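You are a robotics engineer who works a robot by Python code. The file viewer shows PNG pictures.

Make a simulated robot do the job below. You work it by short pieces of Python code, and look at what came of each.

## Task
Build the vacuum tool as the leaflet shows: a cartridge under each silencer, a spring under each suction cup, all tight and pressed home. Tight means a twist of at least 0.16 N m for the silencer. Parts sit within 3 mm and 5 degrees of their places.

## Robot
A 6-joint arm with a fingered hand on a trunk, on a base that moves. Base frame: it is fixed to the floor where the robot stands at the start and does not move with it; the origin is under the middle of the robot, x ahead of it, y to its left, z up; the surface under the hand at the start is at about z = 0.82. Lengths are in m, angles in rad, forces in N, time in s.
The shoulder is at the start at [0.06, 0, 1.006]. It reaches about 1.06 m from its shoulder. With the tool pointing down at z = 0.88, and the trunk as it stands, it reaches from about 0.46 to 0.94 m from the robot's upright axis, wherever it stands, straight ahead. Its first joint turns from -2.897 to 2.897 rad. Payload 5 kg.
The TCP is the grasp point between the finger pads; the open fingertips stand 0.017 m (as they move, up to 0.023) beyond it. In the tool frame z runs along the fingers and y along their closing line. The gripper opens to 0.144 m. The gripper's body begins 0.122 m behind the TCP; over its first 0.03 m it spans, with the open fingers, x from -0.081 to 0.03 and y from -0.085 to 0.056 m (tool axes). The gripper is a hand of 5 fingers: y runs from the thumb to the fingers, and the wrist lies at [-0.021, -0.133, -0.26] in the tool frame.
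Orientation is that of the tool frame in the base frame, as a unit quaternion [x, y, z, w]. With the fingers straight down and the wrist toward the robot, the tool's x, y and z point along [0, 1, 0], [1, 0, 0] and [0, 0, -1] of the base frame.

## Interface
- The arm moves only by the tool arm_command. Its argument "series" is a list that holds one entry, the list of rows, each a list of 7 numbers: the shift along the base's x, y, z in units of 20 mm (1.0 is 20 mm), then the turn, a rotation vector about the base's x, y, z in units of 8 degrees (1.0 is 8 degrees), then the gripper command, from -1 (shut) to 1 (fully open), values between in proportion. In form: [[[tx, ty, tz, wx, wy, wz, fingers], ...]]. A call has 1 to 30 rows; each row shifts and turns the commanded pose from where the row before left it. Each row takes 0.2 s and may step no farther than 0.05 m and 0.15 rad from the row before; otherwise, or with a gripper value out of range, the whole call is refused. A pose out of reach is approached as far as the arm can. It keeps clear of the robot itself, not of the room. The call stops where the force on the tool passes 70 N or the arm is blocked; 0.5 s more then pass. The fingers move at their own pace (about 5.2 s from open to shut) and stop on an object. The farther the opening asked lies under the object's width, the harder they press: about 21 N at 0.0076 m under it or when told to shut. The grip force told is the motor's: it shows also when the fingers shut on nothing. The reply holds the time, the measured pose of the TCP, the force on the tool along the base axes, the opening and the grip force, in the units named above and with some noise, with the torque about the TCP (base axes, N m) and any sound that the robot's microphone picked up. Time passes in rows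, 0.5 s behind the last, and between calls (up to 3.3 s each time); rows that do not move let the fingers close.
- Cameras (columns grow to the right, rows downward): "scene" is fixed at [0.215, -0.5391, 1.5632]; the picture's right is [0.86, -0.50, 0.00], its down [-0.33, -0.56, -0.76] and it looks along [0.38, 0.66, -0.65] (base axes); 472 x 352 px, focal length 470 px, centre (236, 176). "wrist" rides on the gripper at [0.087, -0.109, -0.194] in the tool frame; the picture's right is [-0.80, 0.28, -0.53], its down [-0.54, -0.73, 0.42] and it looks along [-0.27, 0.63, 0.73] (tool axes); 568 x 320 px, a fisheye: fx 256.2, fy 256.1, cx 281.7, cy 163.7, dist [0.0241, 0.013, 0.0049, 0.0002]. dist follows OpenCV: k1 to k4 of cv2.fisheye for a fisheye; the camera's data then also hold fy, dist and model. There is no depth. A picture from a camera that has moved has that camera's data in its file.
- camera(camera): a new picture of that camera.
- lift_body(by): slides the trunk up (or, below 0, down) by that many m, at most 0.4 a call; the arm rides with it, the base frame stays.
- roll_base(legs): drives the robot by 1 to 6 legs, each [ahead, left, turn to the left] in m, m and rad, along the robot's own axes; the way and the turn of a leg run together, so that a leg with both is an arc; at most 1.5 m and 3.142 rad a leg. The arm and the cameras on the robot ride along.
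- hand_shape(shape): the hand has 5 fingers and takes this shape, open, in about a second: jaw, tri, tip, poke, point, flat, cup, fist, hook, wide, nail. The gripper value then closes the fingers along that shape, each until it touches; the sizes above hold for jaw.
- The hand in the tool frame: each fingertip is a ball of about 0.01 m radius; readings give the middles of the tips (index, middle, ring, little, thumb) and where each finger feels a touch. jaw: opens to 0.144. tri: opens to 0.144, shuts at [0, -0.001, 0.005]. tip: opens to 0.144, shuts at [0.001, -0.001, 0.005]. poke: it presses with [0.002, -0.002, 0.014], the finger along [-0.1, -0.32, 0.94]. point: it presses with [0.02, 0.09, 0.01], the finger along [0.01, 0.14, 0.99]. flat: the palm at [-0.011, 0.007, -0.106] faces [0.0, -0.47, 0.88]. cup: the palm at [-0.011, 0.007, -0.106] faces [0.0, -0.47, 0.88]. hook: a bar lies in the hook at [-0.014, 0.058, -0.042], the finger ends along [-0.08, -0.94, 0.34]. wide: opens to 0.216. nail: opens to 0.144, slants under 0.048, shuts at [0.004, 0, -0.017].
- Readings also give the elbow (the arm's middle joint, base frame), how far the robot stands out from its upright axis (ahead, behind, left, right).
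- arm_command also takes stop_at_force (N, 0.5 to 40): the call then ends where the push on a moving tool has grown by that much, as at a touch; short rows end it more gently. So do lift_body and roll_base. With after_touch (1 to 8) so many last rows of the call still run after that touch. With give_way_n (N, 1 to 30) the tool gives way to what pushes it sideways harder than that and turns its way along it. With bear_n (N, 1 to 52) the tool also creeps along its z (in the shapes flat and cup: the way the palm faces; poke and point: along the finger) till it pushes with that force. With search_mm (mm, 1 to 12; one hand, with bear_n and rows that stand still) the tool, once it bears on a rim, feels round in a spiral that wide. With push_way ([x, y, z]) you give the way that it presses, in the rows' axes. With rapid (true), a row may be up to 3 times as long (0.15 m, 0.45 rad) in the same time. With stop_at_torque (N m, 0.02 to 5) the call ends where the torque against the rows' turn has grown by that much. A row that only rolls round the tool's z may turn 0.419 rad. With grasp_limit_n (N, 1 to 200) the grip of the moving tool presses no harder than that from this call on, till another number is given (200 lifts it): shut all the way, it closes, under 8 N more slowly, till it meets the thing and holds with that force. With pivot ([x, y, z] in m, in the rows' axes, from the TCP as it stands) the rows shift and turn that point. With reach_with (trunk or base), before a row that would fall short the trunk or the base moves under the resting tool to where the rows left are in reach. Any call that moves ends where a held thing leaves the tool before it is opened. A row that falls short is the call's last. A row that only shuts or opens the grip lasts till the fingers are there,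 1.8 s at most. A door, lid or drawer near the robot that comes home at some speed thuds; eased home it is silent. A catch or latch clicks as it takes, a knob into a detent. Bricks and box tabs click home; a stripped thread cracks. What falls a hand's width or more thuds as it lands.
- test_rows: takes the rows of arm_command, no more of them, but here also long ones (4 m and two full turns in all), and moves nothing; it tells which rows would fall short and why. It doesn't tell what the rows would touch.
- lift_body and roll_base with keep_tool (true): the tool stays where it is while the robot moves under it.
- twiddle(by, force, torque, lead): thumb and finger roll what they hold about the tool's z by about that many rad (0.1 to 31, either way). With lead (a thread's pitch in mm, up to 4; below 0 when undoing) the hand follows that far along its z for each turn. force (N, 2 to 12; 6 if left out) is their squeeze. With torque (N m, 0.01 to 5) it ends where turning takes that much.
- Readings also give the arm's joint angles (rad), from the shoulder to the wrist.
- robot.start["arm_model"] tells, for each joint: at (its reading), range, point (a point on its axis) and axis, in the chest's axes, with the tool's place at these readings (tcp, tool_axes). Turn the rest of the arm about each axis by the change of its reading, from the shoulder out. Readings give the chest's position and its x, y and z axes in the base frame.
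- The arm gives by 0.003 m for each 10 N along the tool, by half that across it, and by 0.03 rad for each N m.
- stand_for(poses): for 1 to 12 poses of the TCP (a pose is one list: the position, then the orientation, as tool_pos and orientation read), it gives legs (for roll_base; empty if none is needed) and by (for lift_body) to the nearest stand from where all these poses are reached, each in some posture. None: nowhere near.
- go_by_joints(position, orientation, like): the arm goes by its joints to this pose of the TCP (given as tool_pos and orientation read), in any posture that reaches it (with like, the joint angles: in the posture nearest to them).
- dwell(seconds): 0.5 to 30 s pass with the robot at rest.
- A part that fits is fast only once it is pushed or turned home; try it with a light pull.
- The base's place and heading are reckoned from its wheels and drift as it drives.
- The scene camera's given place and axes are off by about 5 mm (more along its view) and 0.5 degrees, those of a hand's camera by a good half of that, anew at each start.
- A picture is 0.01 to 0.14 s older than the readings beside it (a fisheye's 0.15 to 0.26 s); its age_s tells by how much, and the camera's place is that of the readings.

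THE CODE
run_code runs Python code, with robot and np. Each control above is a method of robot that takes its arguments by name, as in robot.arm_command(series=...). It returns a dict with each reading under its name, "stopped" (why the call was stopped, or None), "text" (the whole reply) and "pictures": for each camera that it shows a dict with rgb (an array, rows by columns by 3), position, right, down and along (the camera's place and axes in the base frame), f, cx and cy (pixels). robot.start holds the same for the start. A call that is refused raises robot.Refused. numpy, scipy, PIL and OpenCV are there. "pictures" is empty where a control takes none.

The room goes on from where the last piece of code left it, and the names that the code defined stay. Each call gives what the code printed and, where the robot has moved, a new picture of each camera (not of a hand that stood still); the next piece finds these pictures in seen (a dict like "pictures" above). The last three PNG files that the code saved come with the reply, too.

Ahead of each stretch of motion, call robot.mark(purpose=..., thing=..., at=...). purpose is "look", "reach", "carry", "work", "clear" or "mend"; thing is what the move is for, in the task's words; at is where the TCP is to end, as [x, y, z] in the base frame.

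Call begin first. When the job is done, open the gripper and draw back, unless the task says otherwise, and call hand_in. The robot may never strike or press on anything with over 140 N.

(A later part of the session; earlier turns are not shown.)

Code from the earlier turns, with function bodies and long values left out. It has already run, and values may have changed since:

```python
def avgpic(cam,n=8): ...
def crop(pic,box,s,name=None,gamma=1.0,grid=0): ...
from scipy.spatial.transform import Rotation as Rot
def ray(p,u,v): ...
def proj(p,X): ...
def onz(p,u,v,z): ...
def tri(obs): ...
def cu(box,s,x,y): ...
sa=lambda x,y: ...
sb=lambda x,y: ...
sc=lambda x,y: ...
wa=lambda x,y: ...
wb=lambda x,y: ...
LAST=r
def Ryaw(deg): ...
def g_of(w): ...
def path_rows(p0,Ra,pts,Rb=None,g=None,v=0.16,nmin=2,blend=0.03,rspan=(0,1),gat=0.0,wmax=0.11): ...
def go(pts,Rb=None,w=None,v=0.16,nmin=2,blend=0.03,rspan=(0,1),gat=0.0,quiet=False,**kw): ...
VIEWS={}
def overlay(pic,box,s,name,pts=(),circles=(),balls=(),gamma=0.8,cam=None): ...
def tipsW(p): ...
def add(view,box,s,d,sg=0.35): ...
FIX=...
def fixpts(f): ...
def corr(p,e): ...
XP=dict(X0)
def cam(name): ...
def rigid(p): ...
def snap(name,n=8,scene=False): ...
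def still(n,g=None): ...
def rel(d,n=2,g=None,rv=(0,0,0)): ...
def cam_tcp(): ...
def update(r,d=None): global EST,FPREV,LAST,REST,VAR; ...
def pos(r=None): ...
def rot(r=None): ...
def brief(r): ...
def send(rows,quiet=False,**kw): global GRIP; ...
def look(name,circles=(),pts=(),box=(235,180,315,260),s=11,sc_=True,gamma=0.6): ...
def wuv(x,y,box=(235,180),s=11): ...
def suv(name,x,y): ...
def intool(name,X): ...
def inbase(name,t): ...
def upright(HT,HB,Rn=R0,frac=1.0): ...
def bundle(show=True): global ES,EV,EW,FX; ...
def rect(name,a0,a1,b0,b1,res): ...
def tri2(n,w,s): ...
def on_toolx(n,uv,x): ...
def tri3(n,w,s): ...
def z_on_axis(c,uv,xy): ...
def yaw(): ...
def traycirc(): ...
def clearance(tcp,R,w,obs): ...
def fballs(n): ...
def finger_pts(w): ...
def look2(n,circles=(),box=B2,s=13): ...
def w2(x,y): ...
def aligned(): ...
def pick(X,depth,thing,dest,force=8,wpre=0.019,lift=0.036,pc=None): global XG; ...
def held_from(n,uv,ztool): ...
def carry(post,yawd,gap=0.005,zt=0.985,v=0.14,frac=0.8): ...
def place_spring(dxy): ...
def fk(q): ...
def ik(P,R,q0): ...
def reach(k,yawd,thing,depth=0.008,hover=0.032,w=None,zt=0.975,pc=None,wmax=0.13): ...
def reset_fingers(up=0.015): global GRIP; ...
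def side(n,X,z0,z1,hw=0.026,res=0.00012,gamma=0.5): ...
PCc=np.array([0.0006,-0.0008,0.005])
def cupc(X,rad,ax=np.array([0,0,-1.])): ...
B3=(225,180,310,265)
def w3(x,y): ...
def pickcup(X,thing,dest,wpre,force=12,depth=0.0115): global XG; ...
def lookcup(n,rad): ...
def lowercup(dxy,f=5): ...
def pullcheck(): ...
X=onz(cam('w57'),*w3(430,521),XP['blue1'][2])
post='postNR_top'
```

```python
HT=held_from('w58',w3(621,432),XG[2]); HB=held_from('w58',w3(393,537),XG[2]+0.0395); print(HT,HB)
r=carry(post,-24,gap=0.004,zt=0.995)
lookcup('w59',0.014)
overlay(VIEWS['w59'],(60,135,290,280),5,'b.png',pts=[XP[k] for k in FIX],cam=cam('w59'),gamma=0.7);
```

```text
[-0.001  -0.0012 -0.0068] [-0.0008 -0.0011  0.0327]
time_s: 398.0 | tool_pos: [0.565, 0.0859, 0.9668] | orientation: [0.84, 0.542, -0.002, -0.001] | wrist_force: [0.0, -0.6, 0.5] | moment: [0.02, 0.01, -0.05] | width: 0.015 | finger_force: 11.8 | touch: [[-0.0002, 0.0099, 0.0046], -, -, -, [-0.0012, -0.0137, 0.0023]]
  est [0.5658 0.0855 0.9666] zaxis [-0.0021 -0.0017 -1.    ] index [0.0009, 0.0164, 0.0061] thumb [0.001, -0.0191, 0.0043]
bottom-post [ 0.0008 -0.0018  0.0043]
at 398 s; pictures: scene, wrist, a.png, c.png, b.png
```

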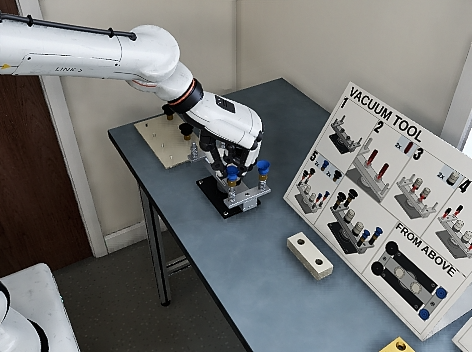

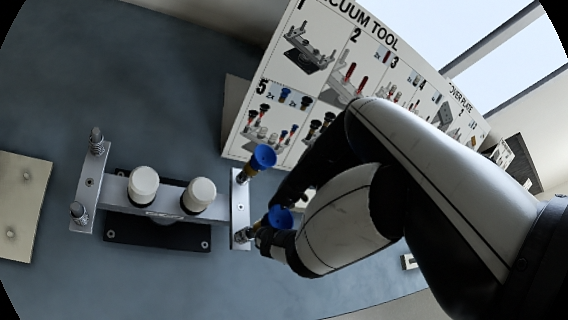

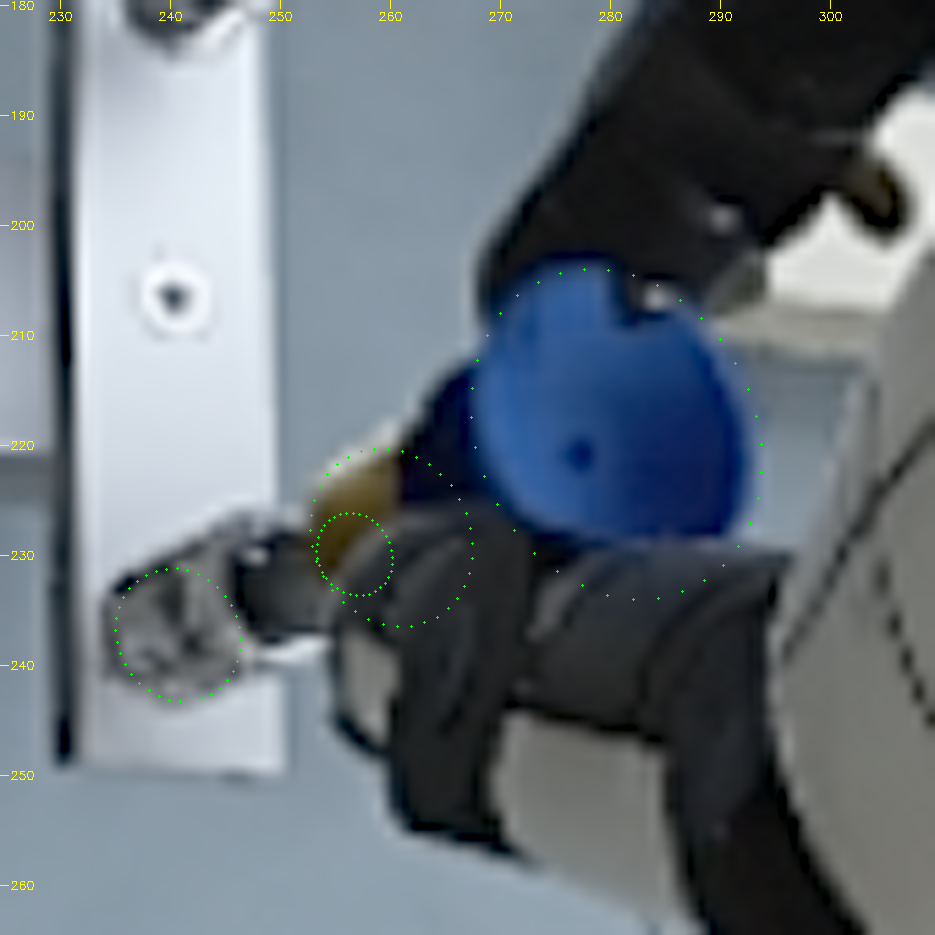

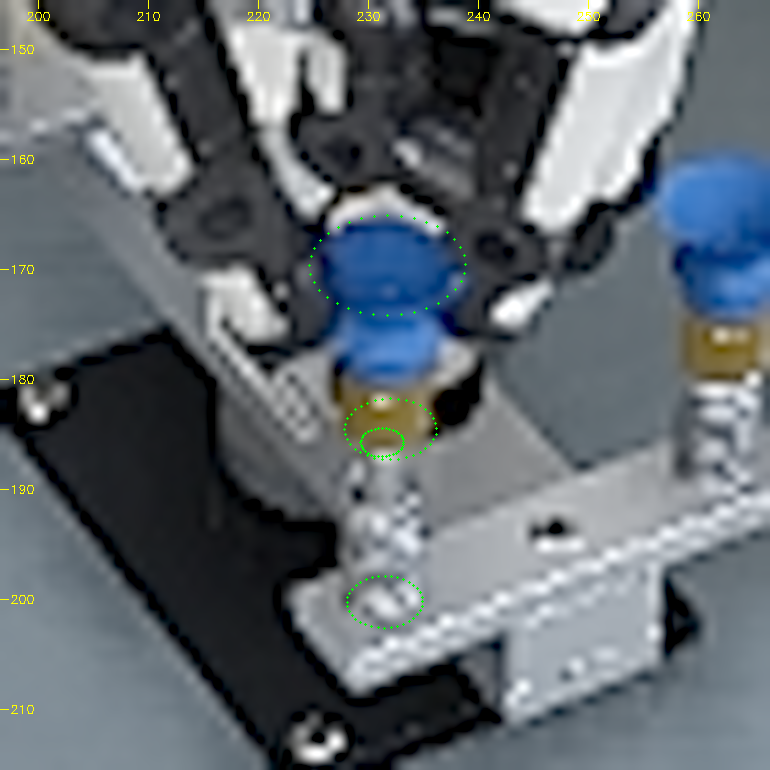

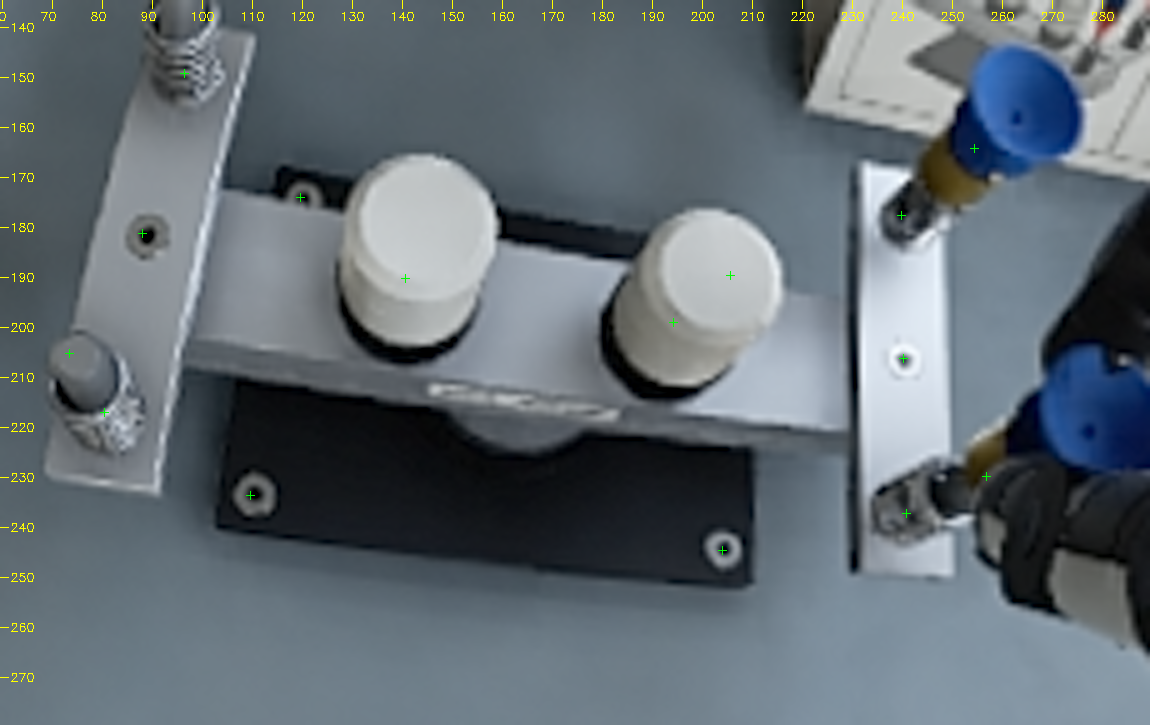

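```python
def presscup(thing):
    F=np.array(LAST['wrist_force']); 
    robot.mark(purpose='work',thing=thing,at=[float(pos()[0]),float(pos()[1]),float(pos()[2]-0.0105)])
    r=send(rel([0.00012*F[0],0.00012*F[1],0],1)+rel([0,0,-0.026],13),stop_at_force=18,grasp_limit_n=200)
    print('bottom-post',pos()+rot()@HB-XP[post])
    if 'snap' in r['text']: r=pullcheck()
    return r
r=lowercup([-0.0004,0.0011])
if (pos()+rot()@HB-XP[post])[2]<-0.0022: r=presscup('second blue suction cup')
lookcup('w60',0.014)
```

```text
time_s: 400.3 | tool_pos: [0.5649, 0.0873, 0.9499] | orientation: [0.84, 0.542, -0.001, 0.0] | wrist_force: [-0.8, 0.4, 2.1] | moment: [-0.01, -0.04, 0.0] | width: 0.0151 | finger_force: 11.9 | touch: [[-0.0005, 0.0104, 0.0063], -, -, -, [-0.0015, -0.013, 0.0022]] | heard: snap
  est [0.5654 0.0865 0.9488] zaxis [-0.0008 -0.0026 -1.    ] index [0.0009, 0.0164, 0.0061] thumb [0.001, -0.0205, 0.004]
bottom-post [ 0.0005 -0.0008 -0.0135]
time_s: 402.2 | tool_pos: [0.5655, 0.0882, 0.9488] | orientation: [0.841, 0.541, 0.001, 0.0] | wrist_force: [-2.7, -3.5, 3.5] | moment: [-0.07, -0.1, -0.01] | width: 0.0139 | finger_force: 21.3 | touch: [[-0.0003, 0.0085, 0.0078], -, -, -, [-0.0031, -0.0125, 0.0023]] | stopped in row 7: the force on the tool changed by as much as was asked; the commanded pose now lies on the row's line, as far along as the tool got
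  est [0.5658 0.0873 0.9487] zaxis [ 0.0029 -0.0005 -1.    ] index [0.0012, 0.015, 0.0058] thumb [0.0002, -0.0187, 0.0038]
bottom-post [ 0.0009  0.0001 -0.0136]
at 402 s; pictures: scene, wrist, a.png, c.png
```

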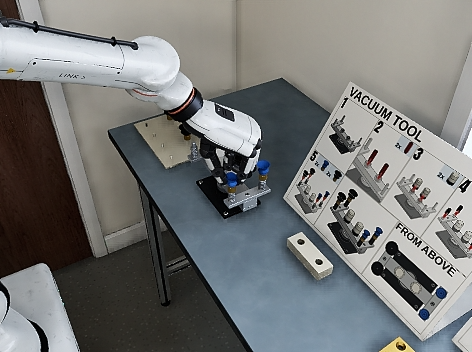

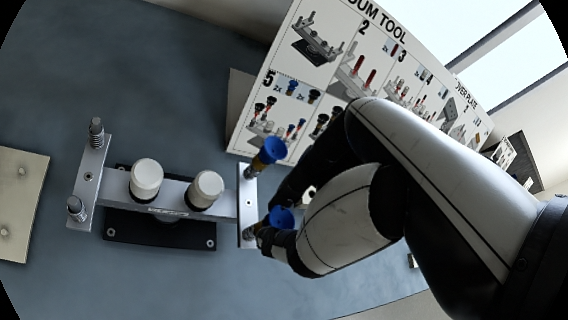

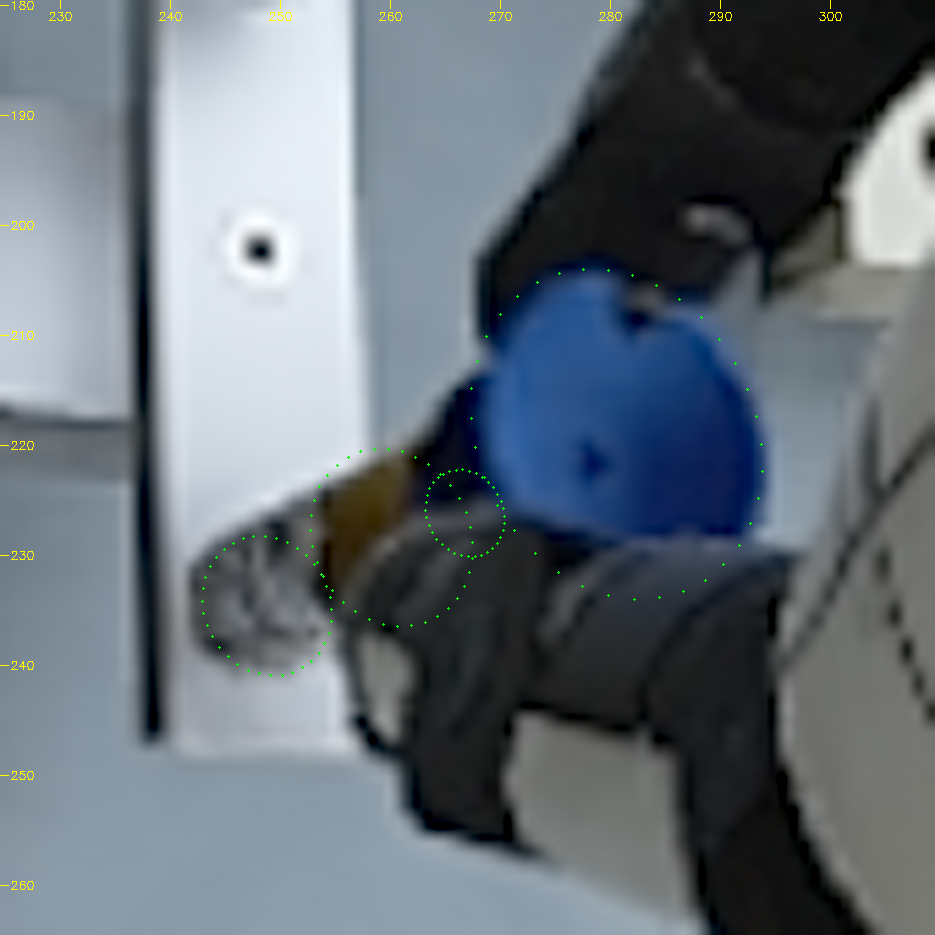

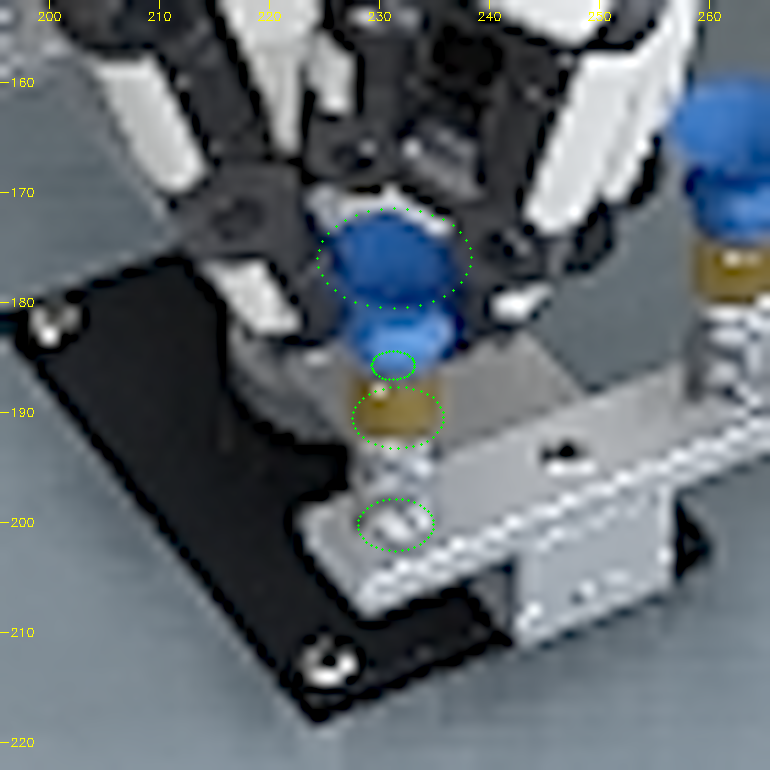

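```python
z0=pos()[2]; r=pullcheck()
if r['wrist_force'][2]<-1.2 and pos()[2]-z0<0.0018:
    robot.mark(purpose='clear',thing='second blue suction cup',at=[0.565,0.087,0.99])
    r=send(still(1,g_of(0.036)),quiet=True)
    X=reach('black2',-18,'first black suction cup',depth=0.0115,hover=0.03,zt=1.0,pc=PCc,w=0.048)
    look('w61',circles=cupc(X,0.020),box=B3)
```

```text
time_s: 403.3 | tool_pos: [0.5651, 0.0882, 0.9493] | orientation: [0.841, 0.541, 0.001, 0.0] | wrist_force: [2.2, -0.3, -5.6] | mean force: [1.22, -1.25, -5.33] | moment: [-0.09, -0.16, -0.04] | width: 0.0136 | finger_force: 21.0 | touch: [[0.0004, 0.0105, 0.0051], -, -, -, [-0.0022, -0.0131, -0.001]]
  est [0.5653 0.0872 0.9489] zaxis [ 0.0023 -0.0009 -1.    ] index [0.0006, 0.0158, 0.0064] thumb [0.0002, -0.0187, 0.0038]
rise 0.00016521812548075943
time_s: 410.7 | tool_pos: [0.6143, 0.4139, 0.8883] | orientation: [0.808, 0.589, -0.001, -0.007] | wrist_force: [0.7, -0.7, 0.2] | moment: [0.01, -0.05, 0.01] | width: 0.0444 | finger_force: 0.0
  est [0.6142 0.4136 0.8882] zaxis [-0.0102  0.0088 -0.9999] index [-0.0001, 0.0332, 0.0065] thumb [0.0001, -0.0361, 0.0037]
[[-0.0001, 0.0332, 0.0065], [-0.0122, -0.0057, -0.0671], [-0.035, -0.0101, -0.0792], [-0.0531, -0.0119, -0.089], [0.0001, -0.0361, 0.0037]]
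at 411 s; pictures: scene, wrist, a.png, c.png
```

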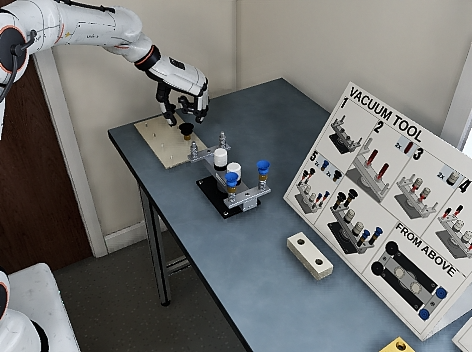

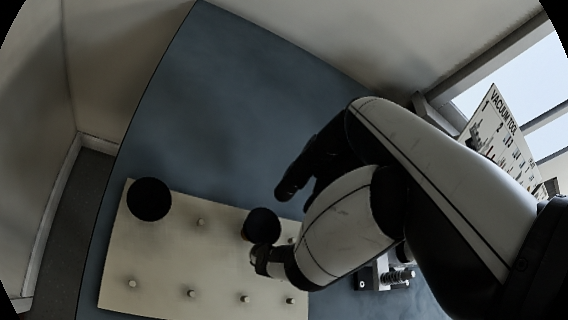

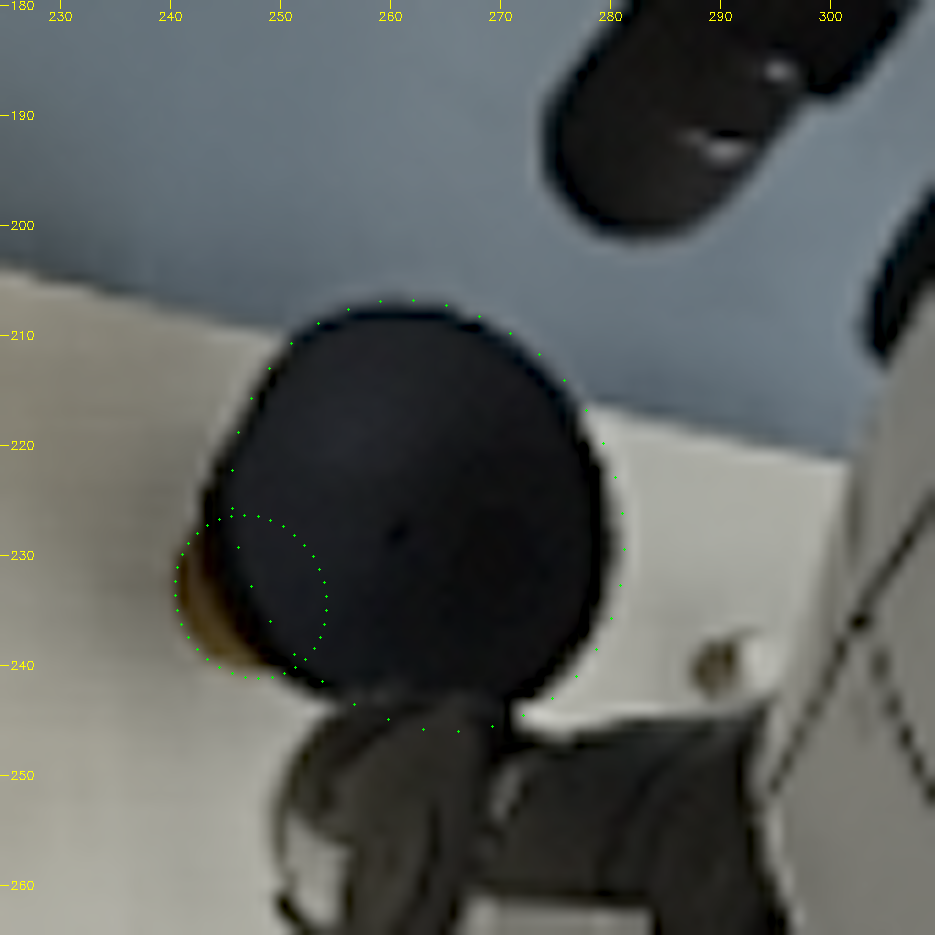

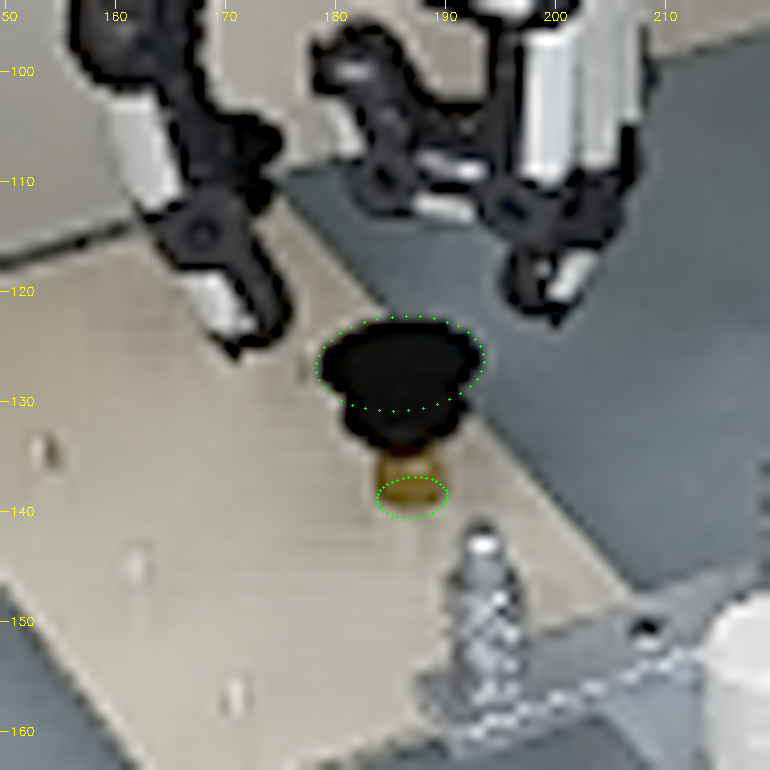

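```python
def pickcup(X,thing,dest,wpre,force=12,depth=0.0115,yawd=-18):
    global XG
    Rt=Ryaw(yawd); t=X+[0,0,-depth]-Rt@PCc; d=t-pos(); rv=Rot.from_matrix(Rt@rot().T).as_rotvec()
    r=send(rel([d[0],d[1],-0.004],1,rv=rv*0.8)+rel([0,0,d[2]+0.004],5),stop_at_force=3)
    if r['stopped'] or not aligned(): print('CHECK',r['fingertips']); return False
    d=t-pos(); d[2]=0; print('rest',d)
    r=send((rel(0.6*d,1,g_of(wpre)) if np.linalg.norm(d)>0.0008 else [])+still(2,-1),grasp_limit_n=force)
    XG=rot().T@(X-pos()); print('in tool',XG)
    if 'touch' not in r or r['finger_force']<0.4*force: print('NO GRIP'); return False
    robot.mark(purpose='carry',thing=thing,at=[float(x) for x in dest])
    r=send(rel([0,0,0.003],1)+rel([0,0,0.020],4),stop_at_force=4)
    return not r['stopped']
X=onz(cam('w61'),*w3(427,515),XP['black2'][2]); print(X)
post='postFL_top'
ok=pickcup(X,'first black suction cup',XP[post]+[0,0,0.030],0.041)
look('w62',circles=cupc(pos()+rot()@XG,0.0197),box=B3,gamma=0.45);
```

```text
[0.6123 0.4149 0.8649]
time_s: 412.4 | tool_pos: [0.6119, 0.4143, 0.8585] | orientation: [0.807, 0.59, -0.002, -0.003] | wrist_force: [-0.6, 0.3, -0.4] | moment: [-0.02, -0.01, 0.0] | width: 0.0444 | finger_force: 0.1
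  est [0.6121 0.4141 0.8582] zaxis [-0.0061  0.0033 -1.    ] index [-0.0001, 0.0332, 0.0065] thumb [0.0001, -0.0361, 0.0037]
rest [0.0008 0.0001 0.    ]
time_s: 414.1 | tool_pos: [0.612, 0.4143, 0.8586] | orientation: [0.808, 0.59, -0.001, -0.003] | wrist_force: [0.7, -0.1, 0.3] | mean force: [0.23, -0.11, -0.09] | moment: [-0.04, 0.0, 0.0] | width: 0.0252 | finger_force: 12.2 | touch: [[-0.0003, 0.017, 0.0035], -, -, -, [0.0004, -0.0176, 0.0009]]
  est [0.6119 0.414  0.8581] zaxis [-0.0053  0.0037 -1.    ] index [0.0002, 0.0222, 0.0055] thumb [-0.0001, -0.0245, 0.0033]
in tool [ 0.001   0.0002 -0.0068]
time_s: 415.4 | tool_pos: [0.6116, 0.4165, 0.8825] | orientation: [0.808, 0.59, 0.0, -0.003] | wrist_force: [-0.1, -0.2, -0.7] | moment: [0.03, -0.04, -0.03] | width: 0.0255 | finger_force: 12.2 | touch: [[-0.0003, 0.0173, 0.0025], -, -, -, [0.0003, -0.0177, 0.0023]]
  est [0.6121 0.4145 0.8815] zaxis [-0.0035  0.0038 -1.    ] index [0.0002, 0.0222, 0.0055] thumb [0.0014, -0.0232, 0.0043]
at 415 s; pictures: scene, wrist, a.png, c.png
```

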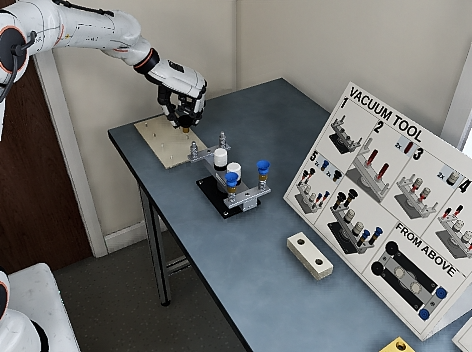

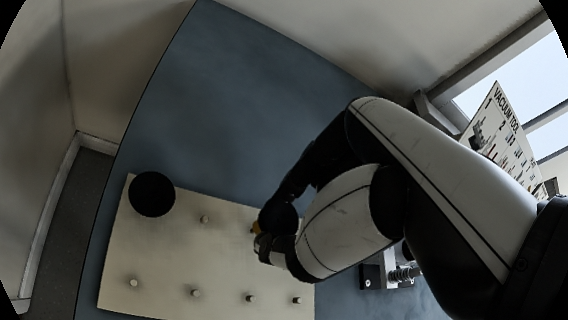

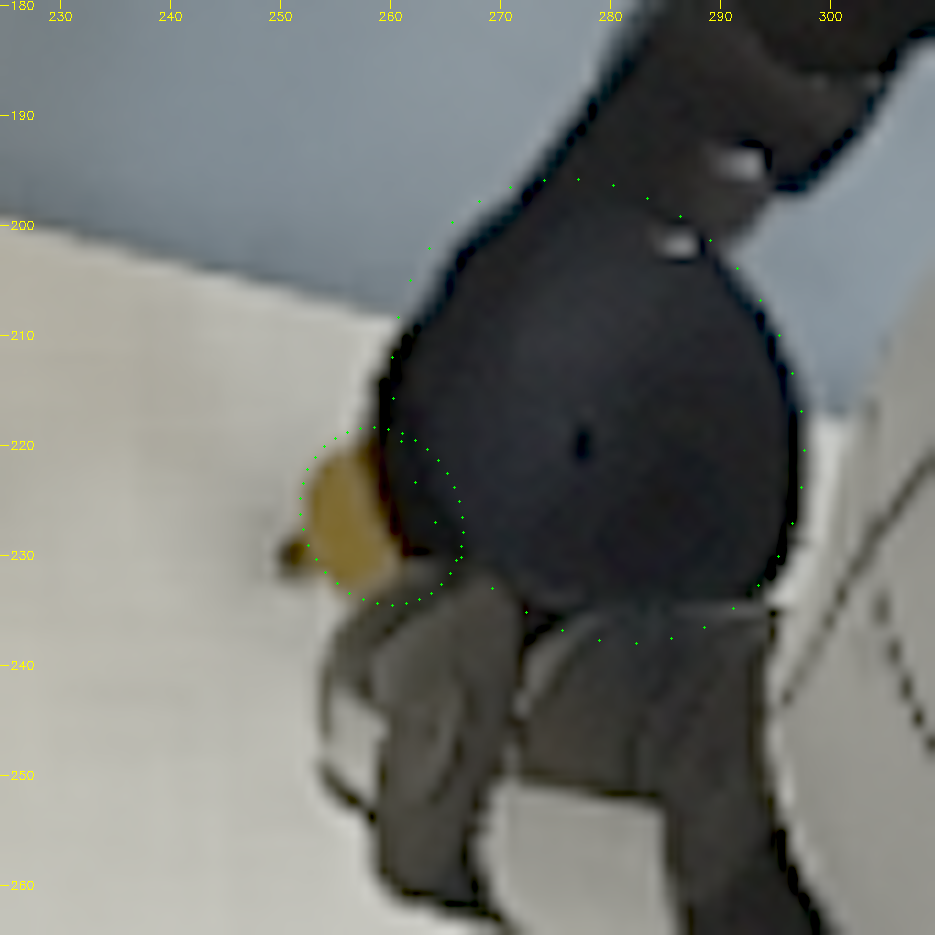

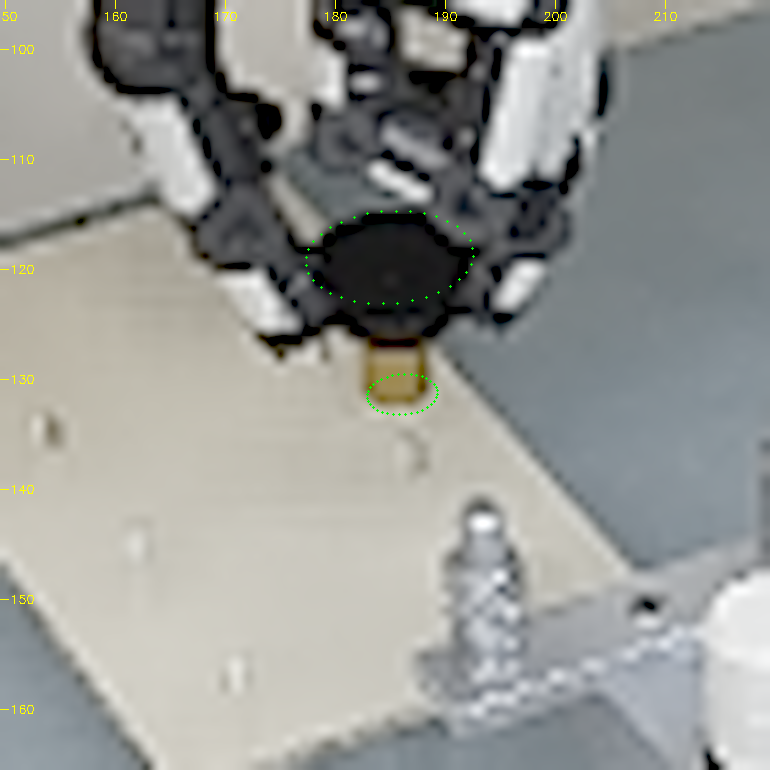

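```python
HT=held_from('w62',w3(612,419),XG[2]); HB=held_from('w62',w3(384,523),XG[2]+0.0395); print(HT,HB)
r=carry(post,-20,gap=0.004,zt=0.985)
lookcup('w63',0.0197)
overlay(VIEWS['w63'],(195,195,325,320),7,'b.png',pts=[XP[k] for k in FIX],cam=cam('w63'),gamma=0.6);
```

```text
[ 0.0002 -0.0006 -0.0068] [ 0.0006 -0.0003  0.0327]
time_s: 418.6 | tool_pos: [0.6409, 0.2635, 0.966] | orientation: [0.82, 0.572, -0.008, 0.001] | wrist_force: [0.8, 0.1, 0.4] | moment: [0.02, -0.01, -0.03] | width: 0.0258 | finger_force: 12.2 | touch: [[-0.0013, 0.0172, 0.0029], -, -, -, [-0.001, -0.0178, 0.0016]]
  est [0.6406 0.2626 0.9666] zaxis [-0.011  -0.0112 -0.9999] index [0.0002, 0.0222, 0.0055] thumb [0.0003, -0.0245, 0.004]
bottom-post [0.0005 0.0002 0.0044]
at 419 s; pictures: scene, wrist, a.png, c.png, b.png
```

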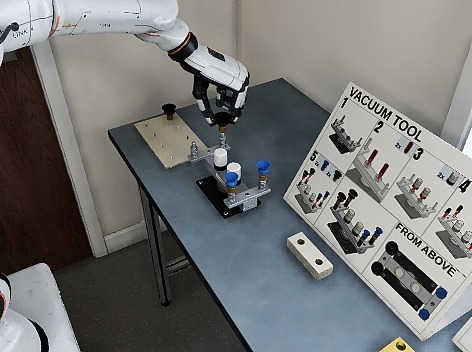

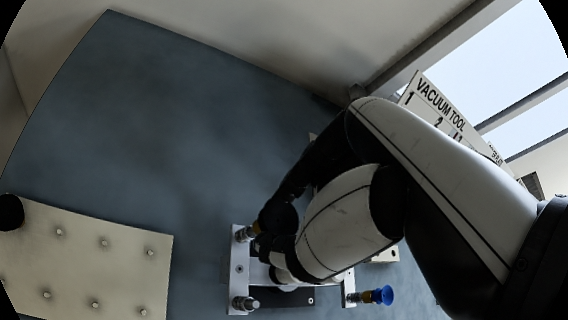

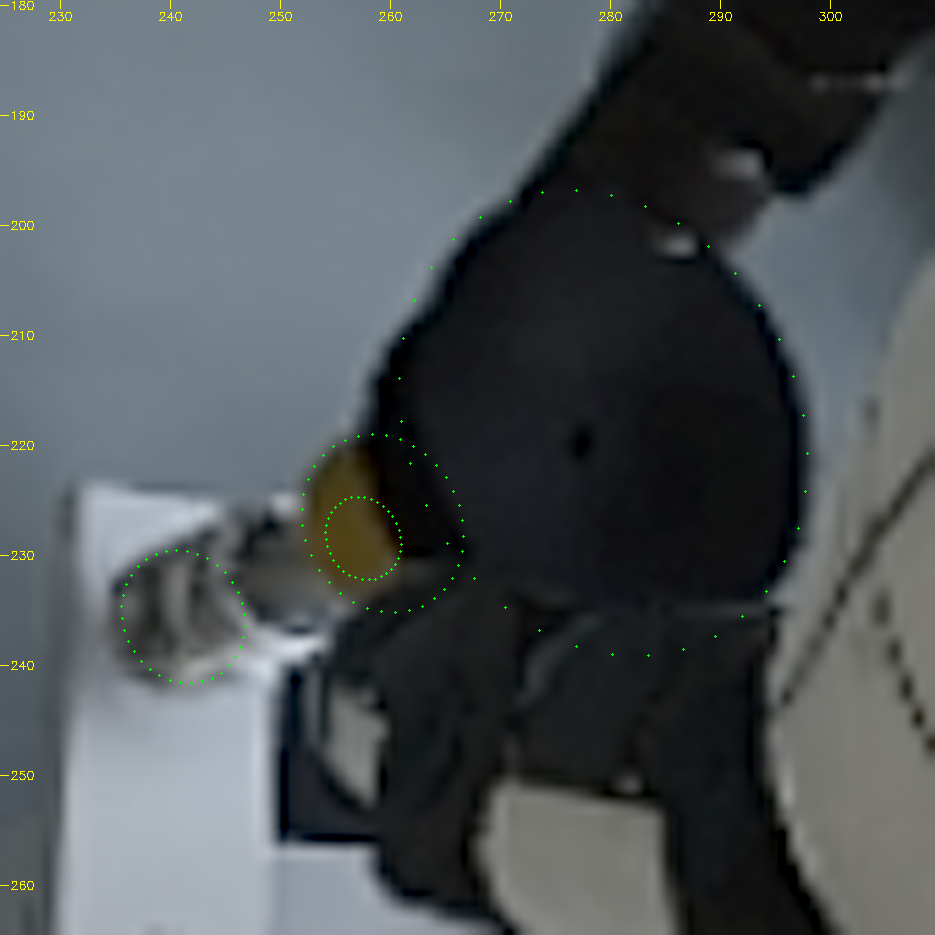

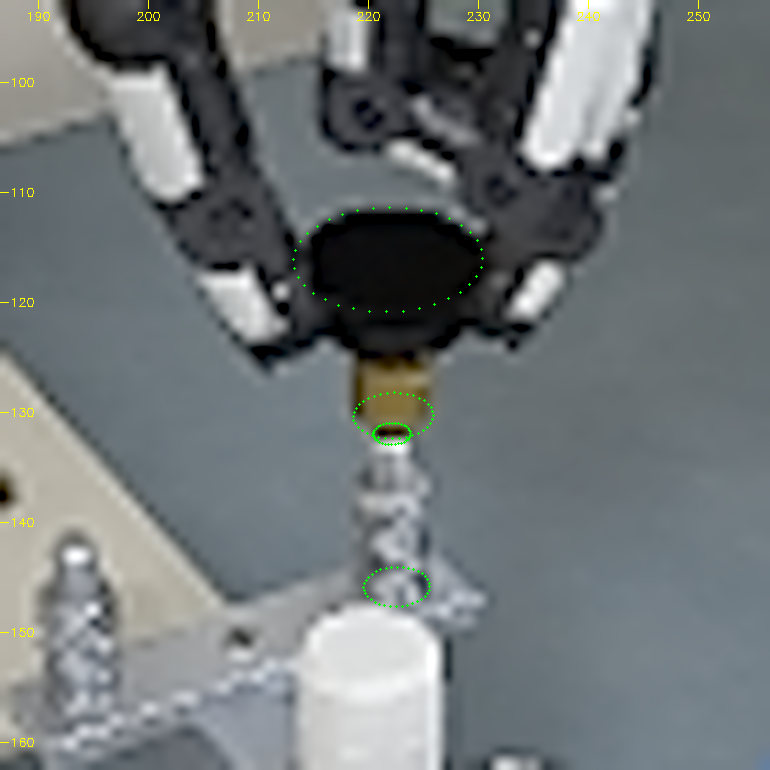

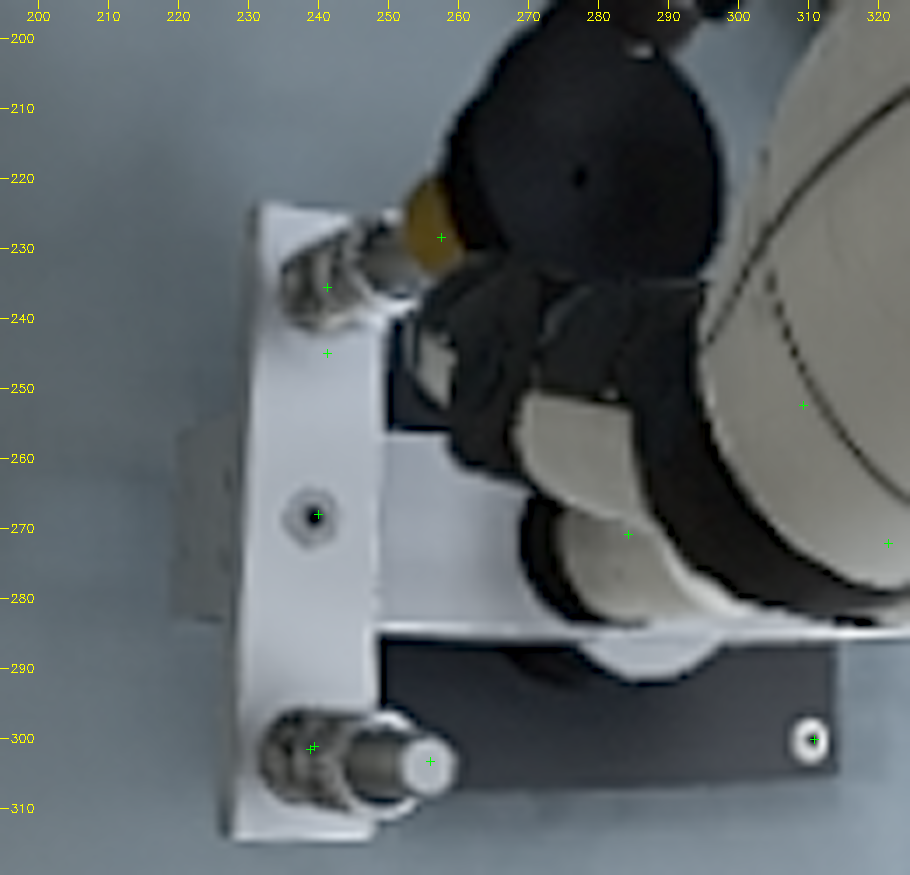

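```python
def fitcup(dxy,thing):
    r=lowercup(dxy); snapped='snap' in r['text']
    if (pos()+rot()@HB-XP[post])[2]>-0.0022: print('NOT ENTERED'); return False
    F=np.array(LAST['wrist_force']); rest=(pos()+rot()@HB-XP[post])[2]+0.0138
    robot.mark(purpose='work',thing=thing,at=[float(pos()[0]),float(pos()[1]),float(pos()[2]-rest)])
    n=int(np.ceil((rest+0.014)/0.002))
    r=send(rel([0.00012*F[0],0.00012*F[1],0],1)+rel([0,0,-0.002*n],n),stop_at_force=18,grasp_limit_n=200)
    dep=(pos()+rot()@HB-XP[post]); print('bottom-post',dep); snapped|='snap' in r['text']
    if not snapped or dep[2]>-0.012: print('NOT HOME?'); return False
    z0=pos()[2]; r=pullcheck()
    return r['wrist_force'][2]<-1.2 and pos()[2]-z0<0.0018
ok=fitcup([-0.0004,0.0],'first black suction cup'); print(ok)
lookcup('w64',0.0197)
```

```text
time_s: 421.0 | tool_pos: [0.6413, 0.263, 0.9499] | orientation: [0.819, 0.573, -0.007, 0.002] | wrist_force: [1.8, -1.7, 1.9] | moment: [-0.01, -0.11, -0.01] | width: 0.0263 | finger_force: 12.4 | touch: [[-0.0012, 0.0165, 0.0051], -, -, -, [0.0003, -0.0169, 0.0015]]
  est [0.6407 0.262  0.9496] zaxis [-0.0077 -0.0125 -0.9999] index [0.0002, 0.0222, 0.0055] thumb [0.0003, -0.0245, 0.004]
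bottom-post [ 0.0007 -0.0004 -0.0127]
time_s: 423.2 | tool_pos: [0.6406, 0.2622, 0.9478] | orientation: [0.819, 0.573, -0.003, 0.004] | wrist_force: [-1.4, -0.9, 3.4] | moment: [-0.07, -0.19, 0.0] | width: 0.0265 | finger_force: 20.5 | touch: [[-0.0009, 0.0158, 0.0059], -, -, -, [0.0007, -0.0179, -0.0004]] | heard: snap | stopped in row 8: the force on the tool changed by as much as was asked; the commanded pose now lies on the row's line, as far along as the tool got
  est [0.6407 0.2625 0.9475] zaxis [-0.0007 -0.011  -0.9999] index [0.0, 0.0222, 0.0049] thumb [0.0003, -0.0245, 0.004]
bottom-post [ 0.001   0.     -0.0147]
time_s: 424.3 | tool_pos: [0.6403, 0.262, 0.9481] | orientation: [0.819, 0.574, -0.004, 0.003] | wrist_force: [3.3, 2.4, -1.6] | mean force: [3.14, 1.56, -0.79] | moment: [-0.07, -0.23, 0.05] | width: 0.0265 | finger_force: 21.7 | touch: [[-0.0001, 0.0164, 0.005], -, -, -, [0.0009, -0.0187, -0.001]]
  est [0.6399 0.2615 0.9479] zaxis [-0.0012 -0.0109 -0.9999] index [0.0, 0.0222, 0.0049] thumb [0.0008, -0.0238, 0.0032]
rise 0.00040527339483653613
True
at 424 s; pictures: scene, wrist, a.png, c.png
```

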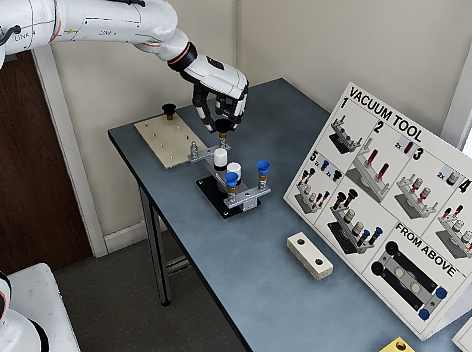

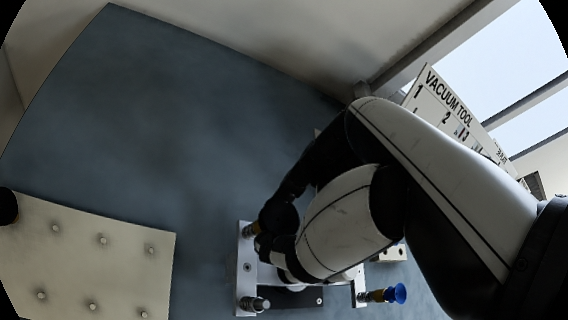

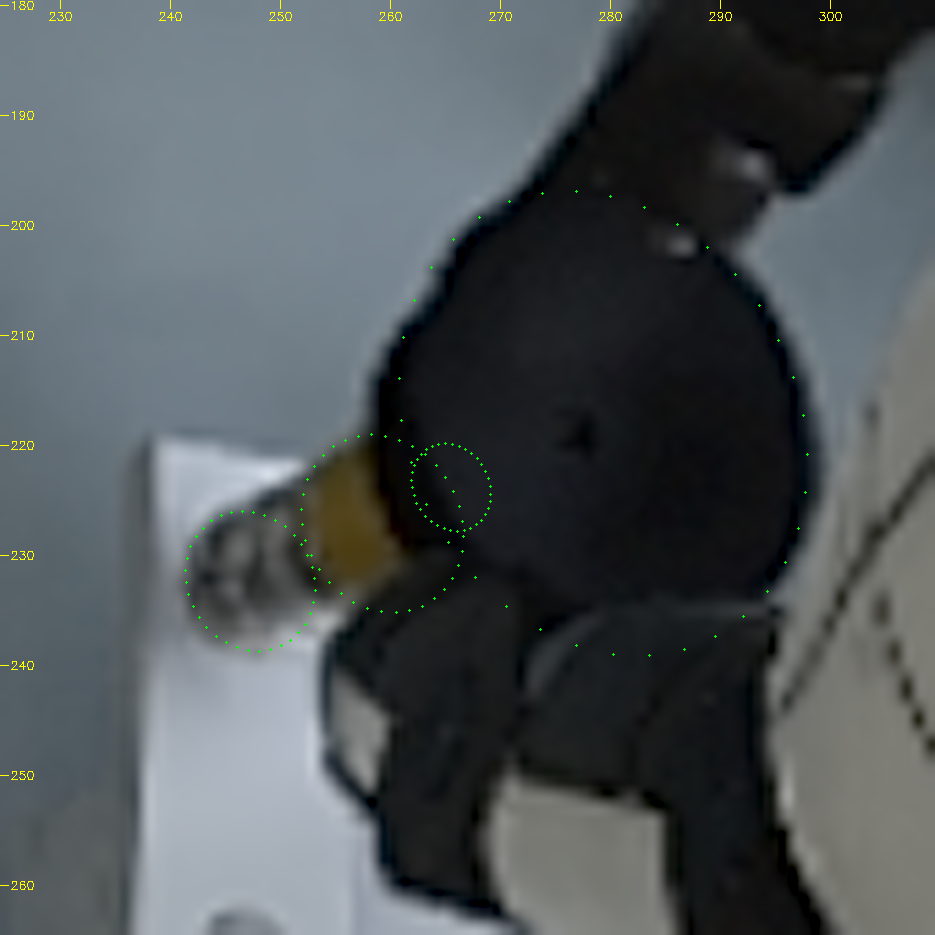

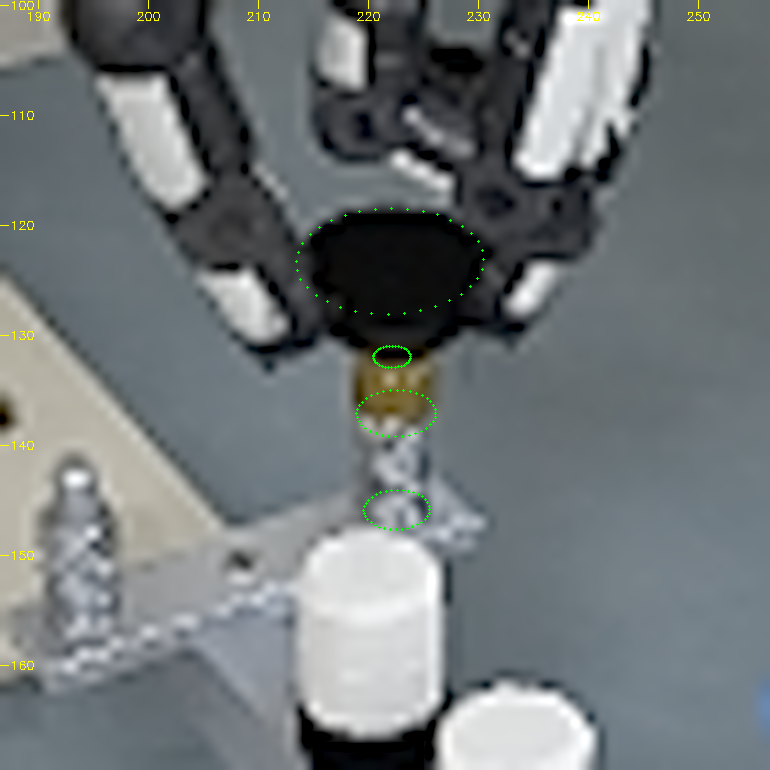

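```python
z0=pos()[2]; r=send(rel([0,0,0.0013],2)+still(2),stop_at_force=6)
if r['wrist_force'][2]<-2 and pos()[2]-z0<0.0012:
    robot.mark(purpose='clear',thing='first black suction cup',at=[0.64,0.262,0.99])
    r=send(still(1,g_of(0.049)),quiet=True)
    X=reach('black1',-10,'second black suction cup',depth=0.0115,hover=0.03,zt=0.997,pc=PCc)
    look('w65',circles=cupc(X,0.0197),box=B3)
```

```text
time_s: 425.7 | tool_pos: [0.6407, 0.2622, 0.9481] | orientation: [0.819, 0.574, -0.004, 0.006] | wrist_force: [-2.0, 0.5, -0.9] | mean force: [0.16, -0.03, -6.03] | moment: [-0.08, -0.16, 0.03] | width: 0.0265 | finger_force: 21.0 | touch: [[0.0, 0.0177, 0.005], -, -, -, [0.0003, -0.0187, -0.0013]] | stopped in row 4: the force on the tool changed by as much as was asked; the commanded pose now lies on the row's line, as far along as the tool got
  est [0.6406 0.2617 0.9475] zaxis [ 0.0009 -0.0147 -0.9999] index [0.0001, 0.0212, 0.0049] thumb [0.0, -0.0241, 0.0039]
at 426 s; pictures: scene, wrist
```

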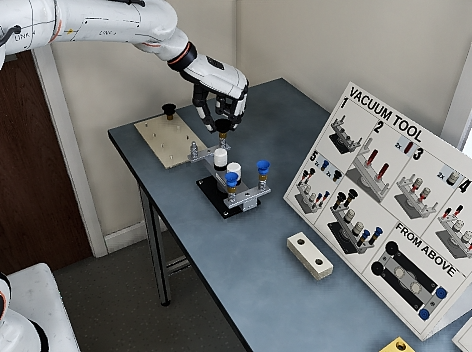

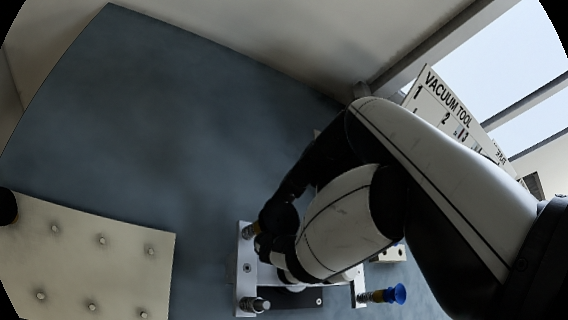

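```python
robot.mark(purpose='clear',thing='first black suction cup',at=[0.64,0.262,0.99])
r=send(still(1,g_of(0.049)),quiet=True)
X=reach('black1',-10,'second black suction cup',depth=0.0115,hover=0.03,zt=0.997,pc=PCc)
look('w65',circles=cupc(X,0.0197),box=B3);
```

```text
time_s: 431.6 | tool_pos: [0.6125, 0.5254, 0.8885] | orientation: [0.767, 0.642, -0.001, 0.003] | wrist_force: [0.3, -0.3, 0.2] | moment: [0.0, 0.0, 0.0] | width: 0.0507 | finger_force: 0.0
  est [0.6128 0.5248 0.8886] zaxis [ 0.0021 -0.0053 -1.    ] index [-0.0002, 0.034, 0.0058] thumb [-0.0002, -0.0361, 0.0035]
[[-0.0002, 0.034, 0.0058], [-0.0117, -0.0061, -0.0672], [-0.0351, -0.0103, -0.0789], [-0.0511, -0.0106, -0.0881], [-0.0002, -0.0361, 0.0035]]
at 432 s; pictures: scene, wrist, a.png, c.png
```

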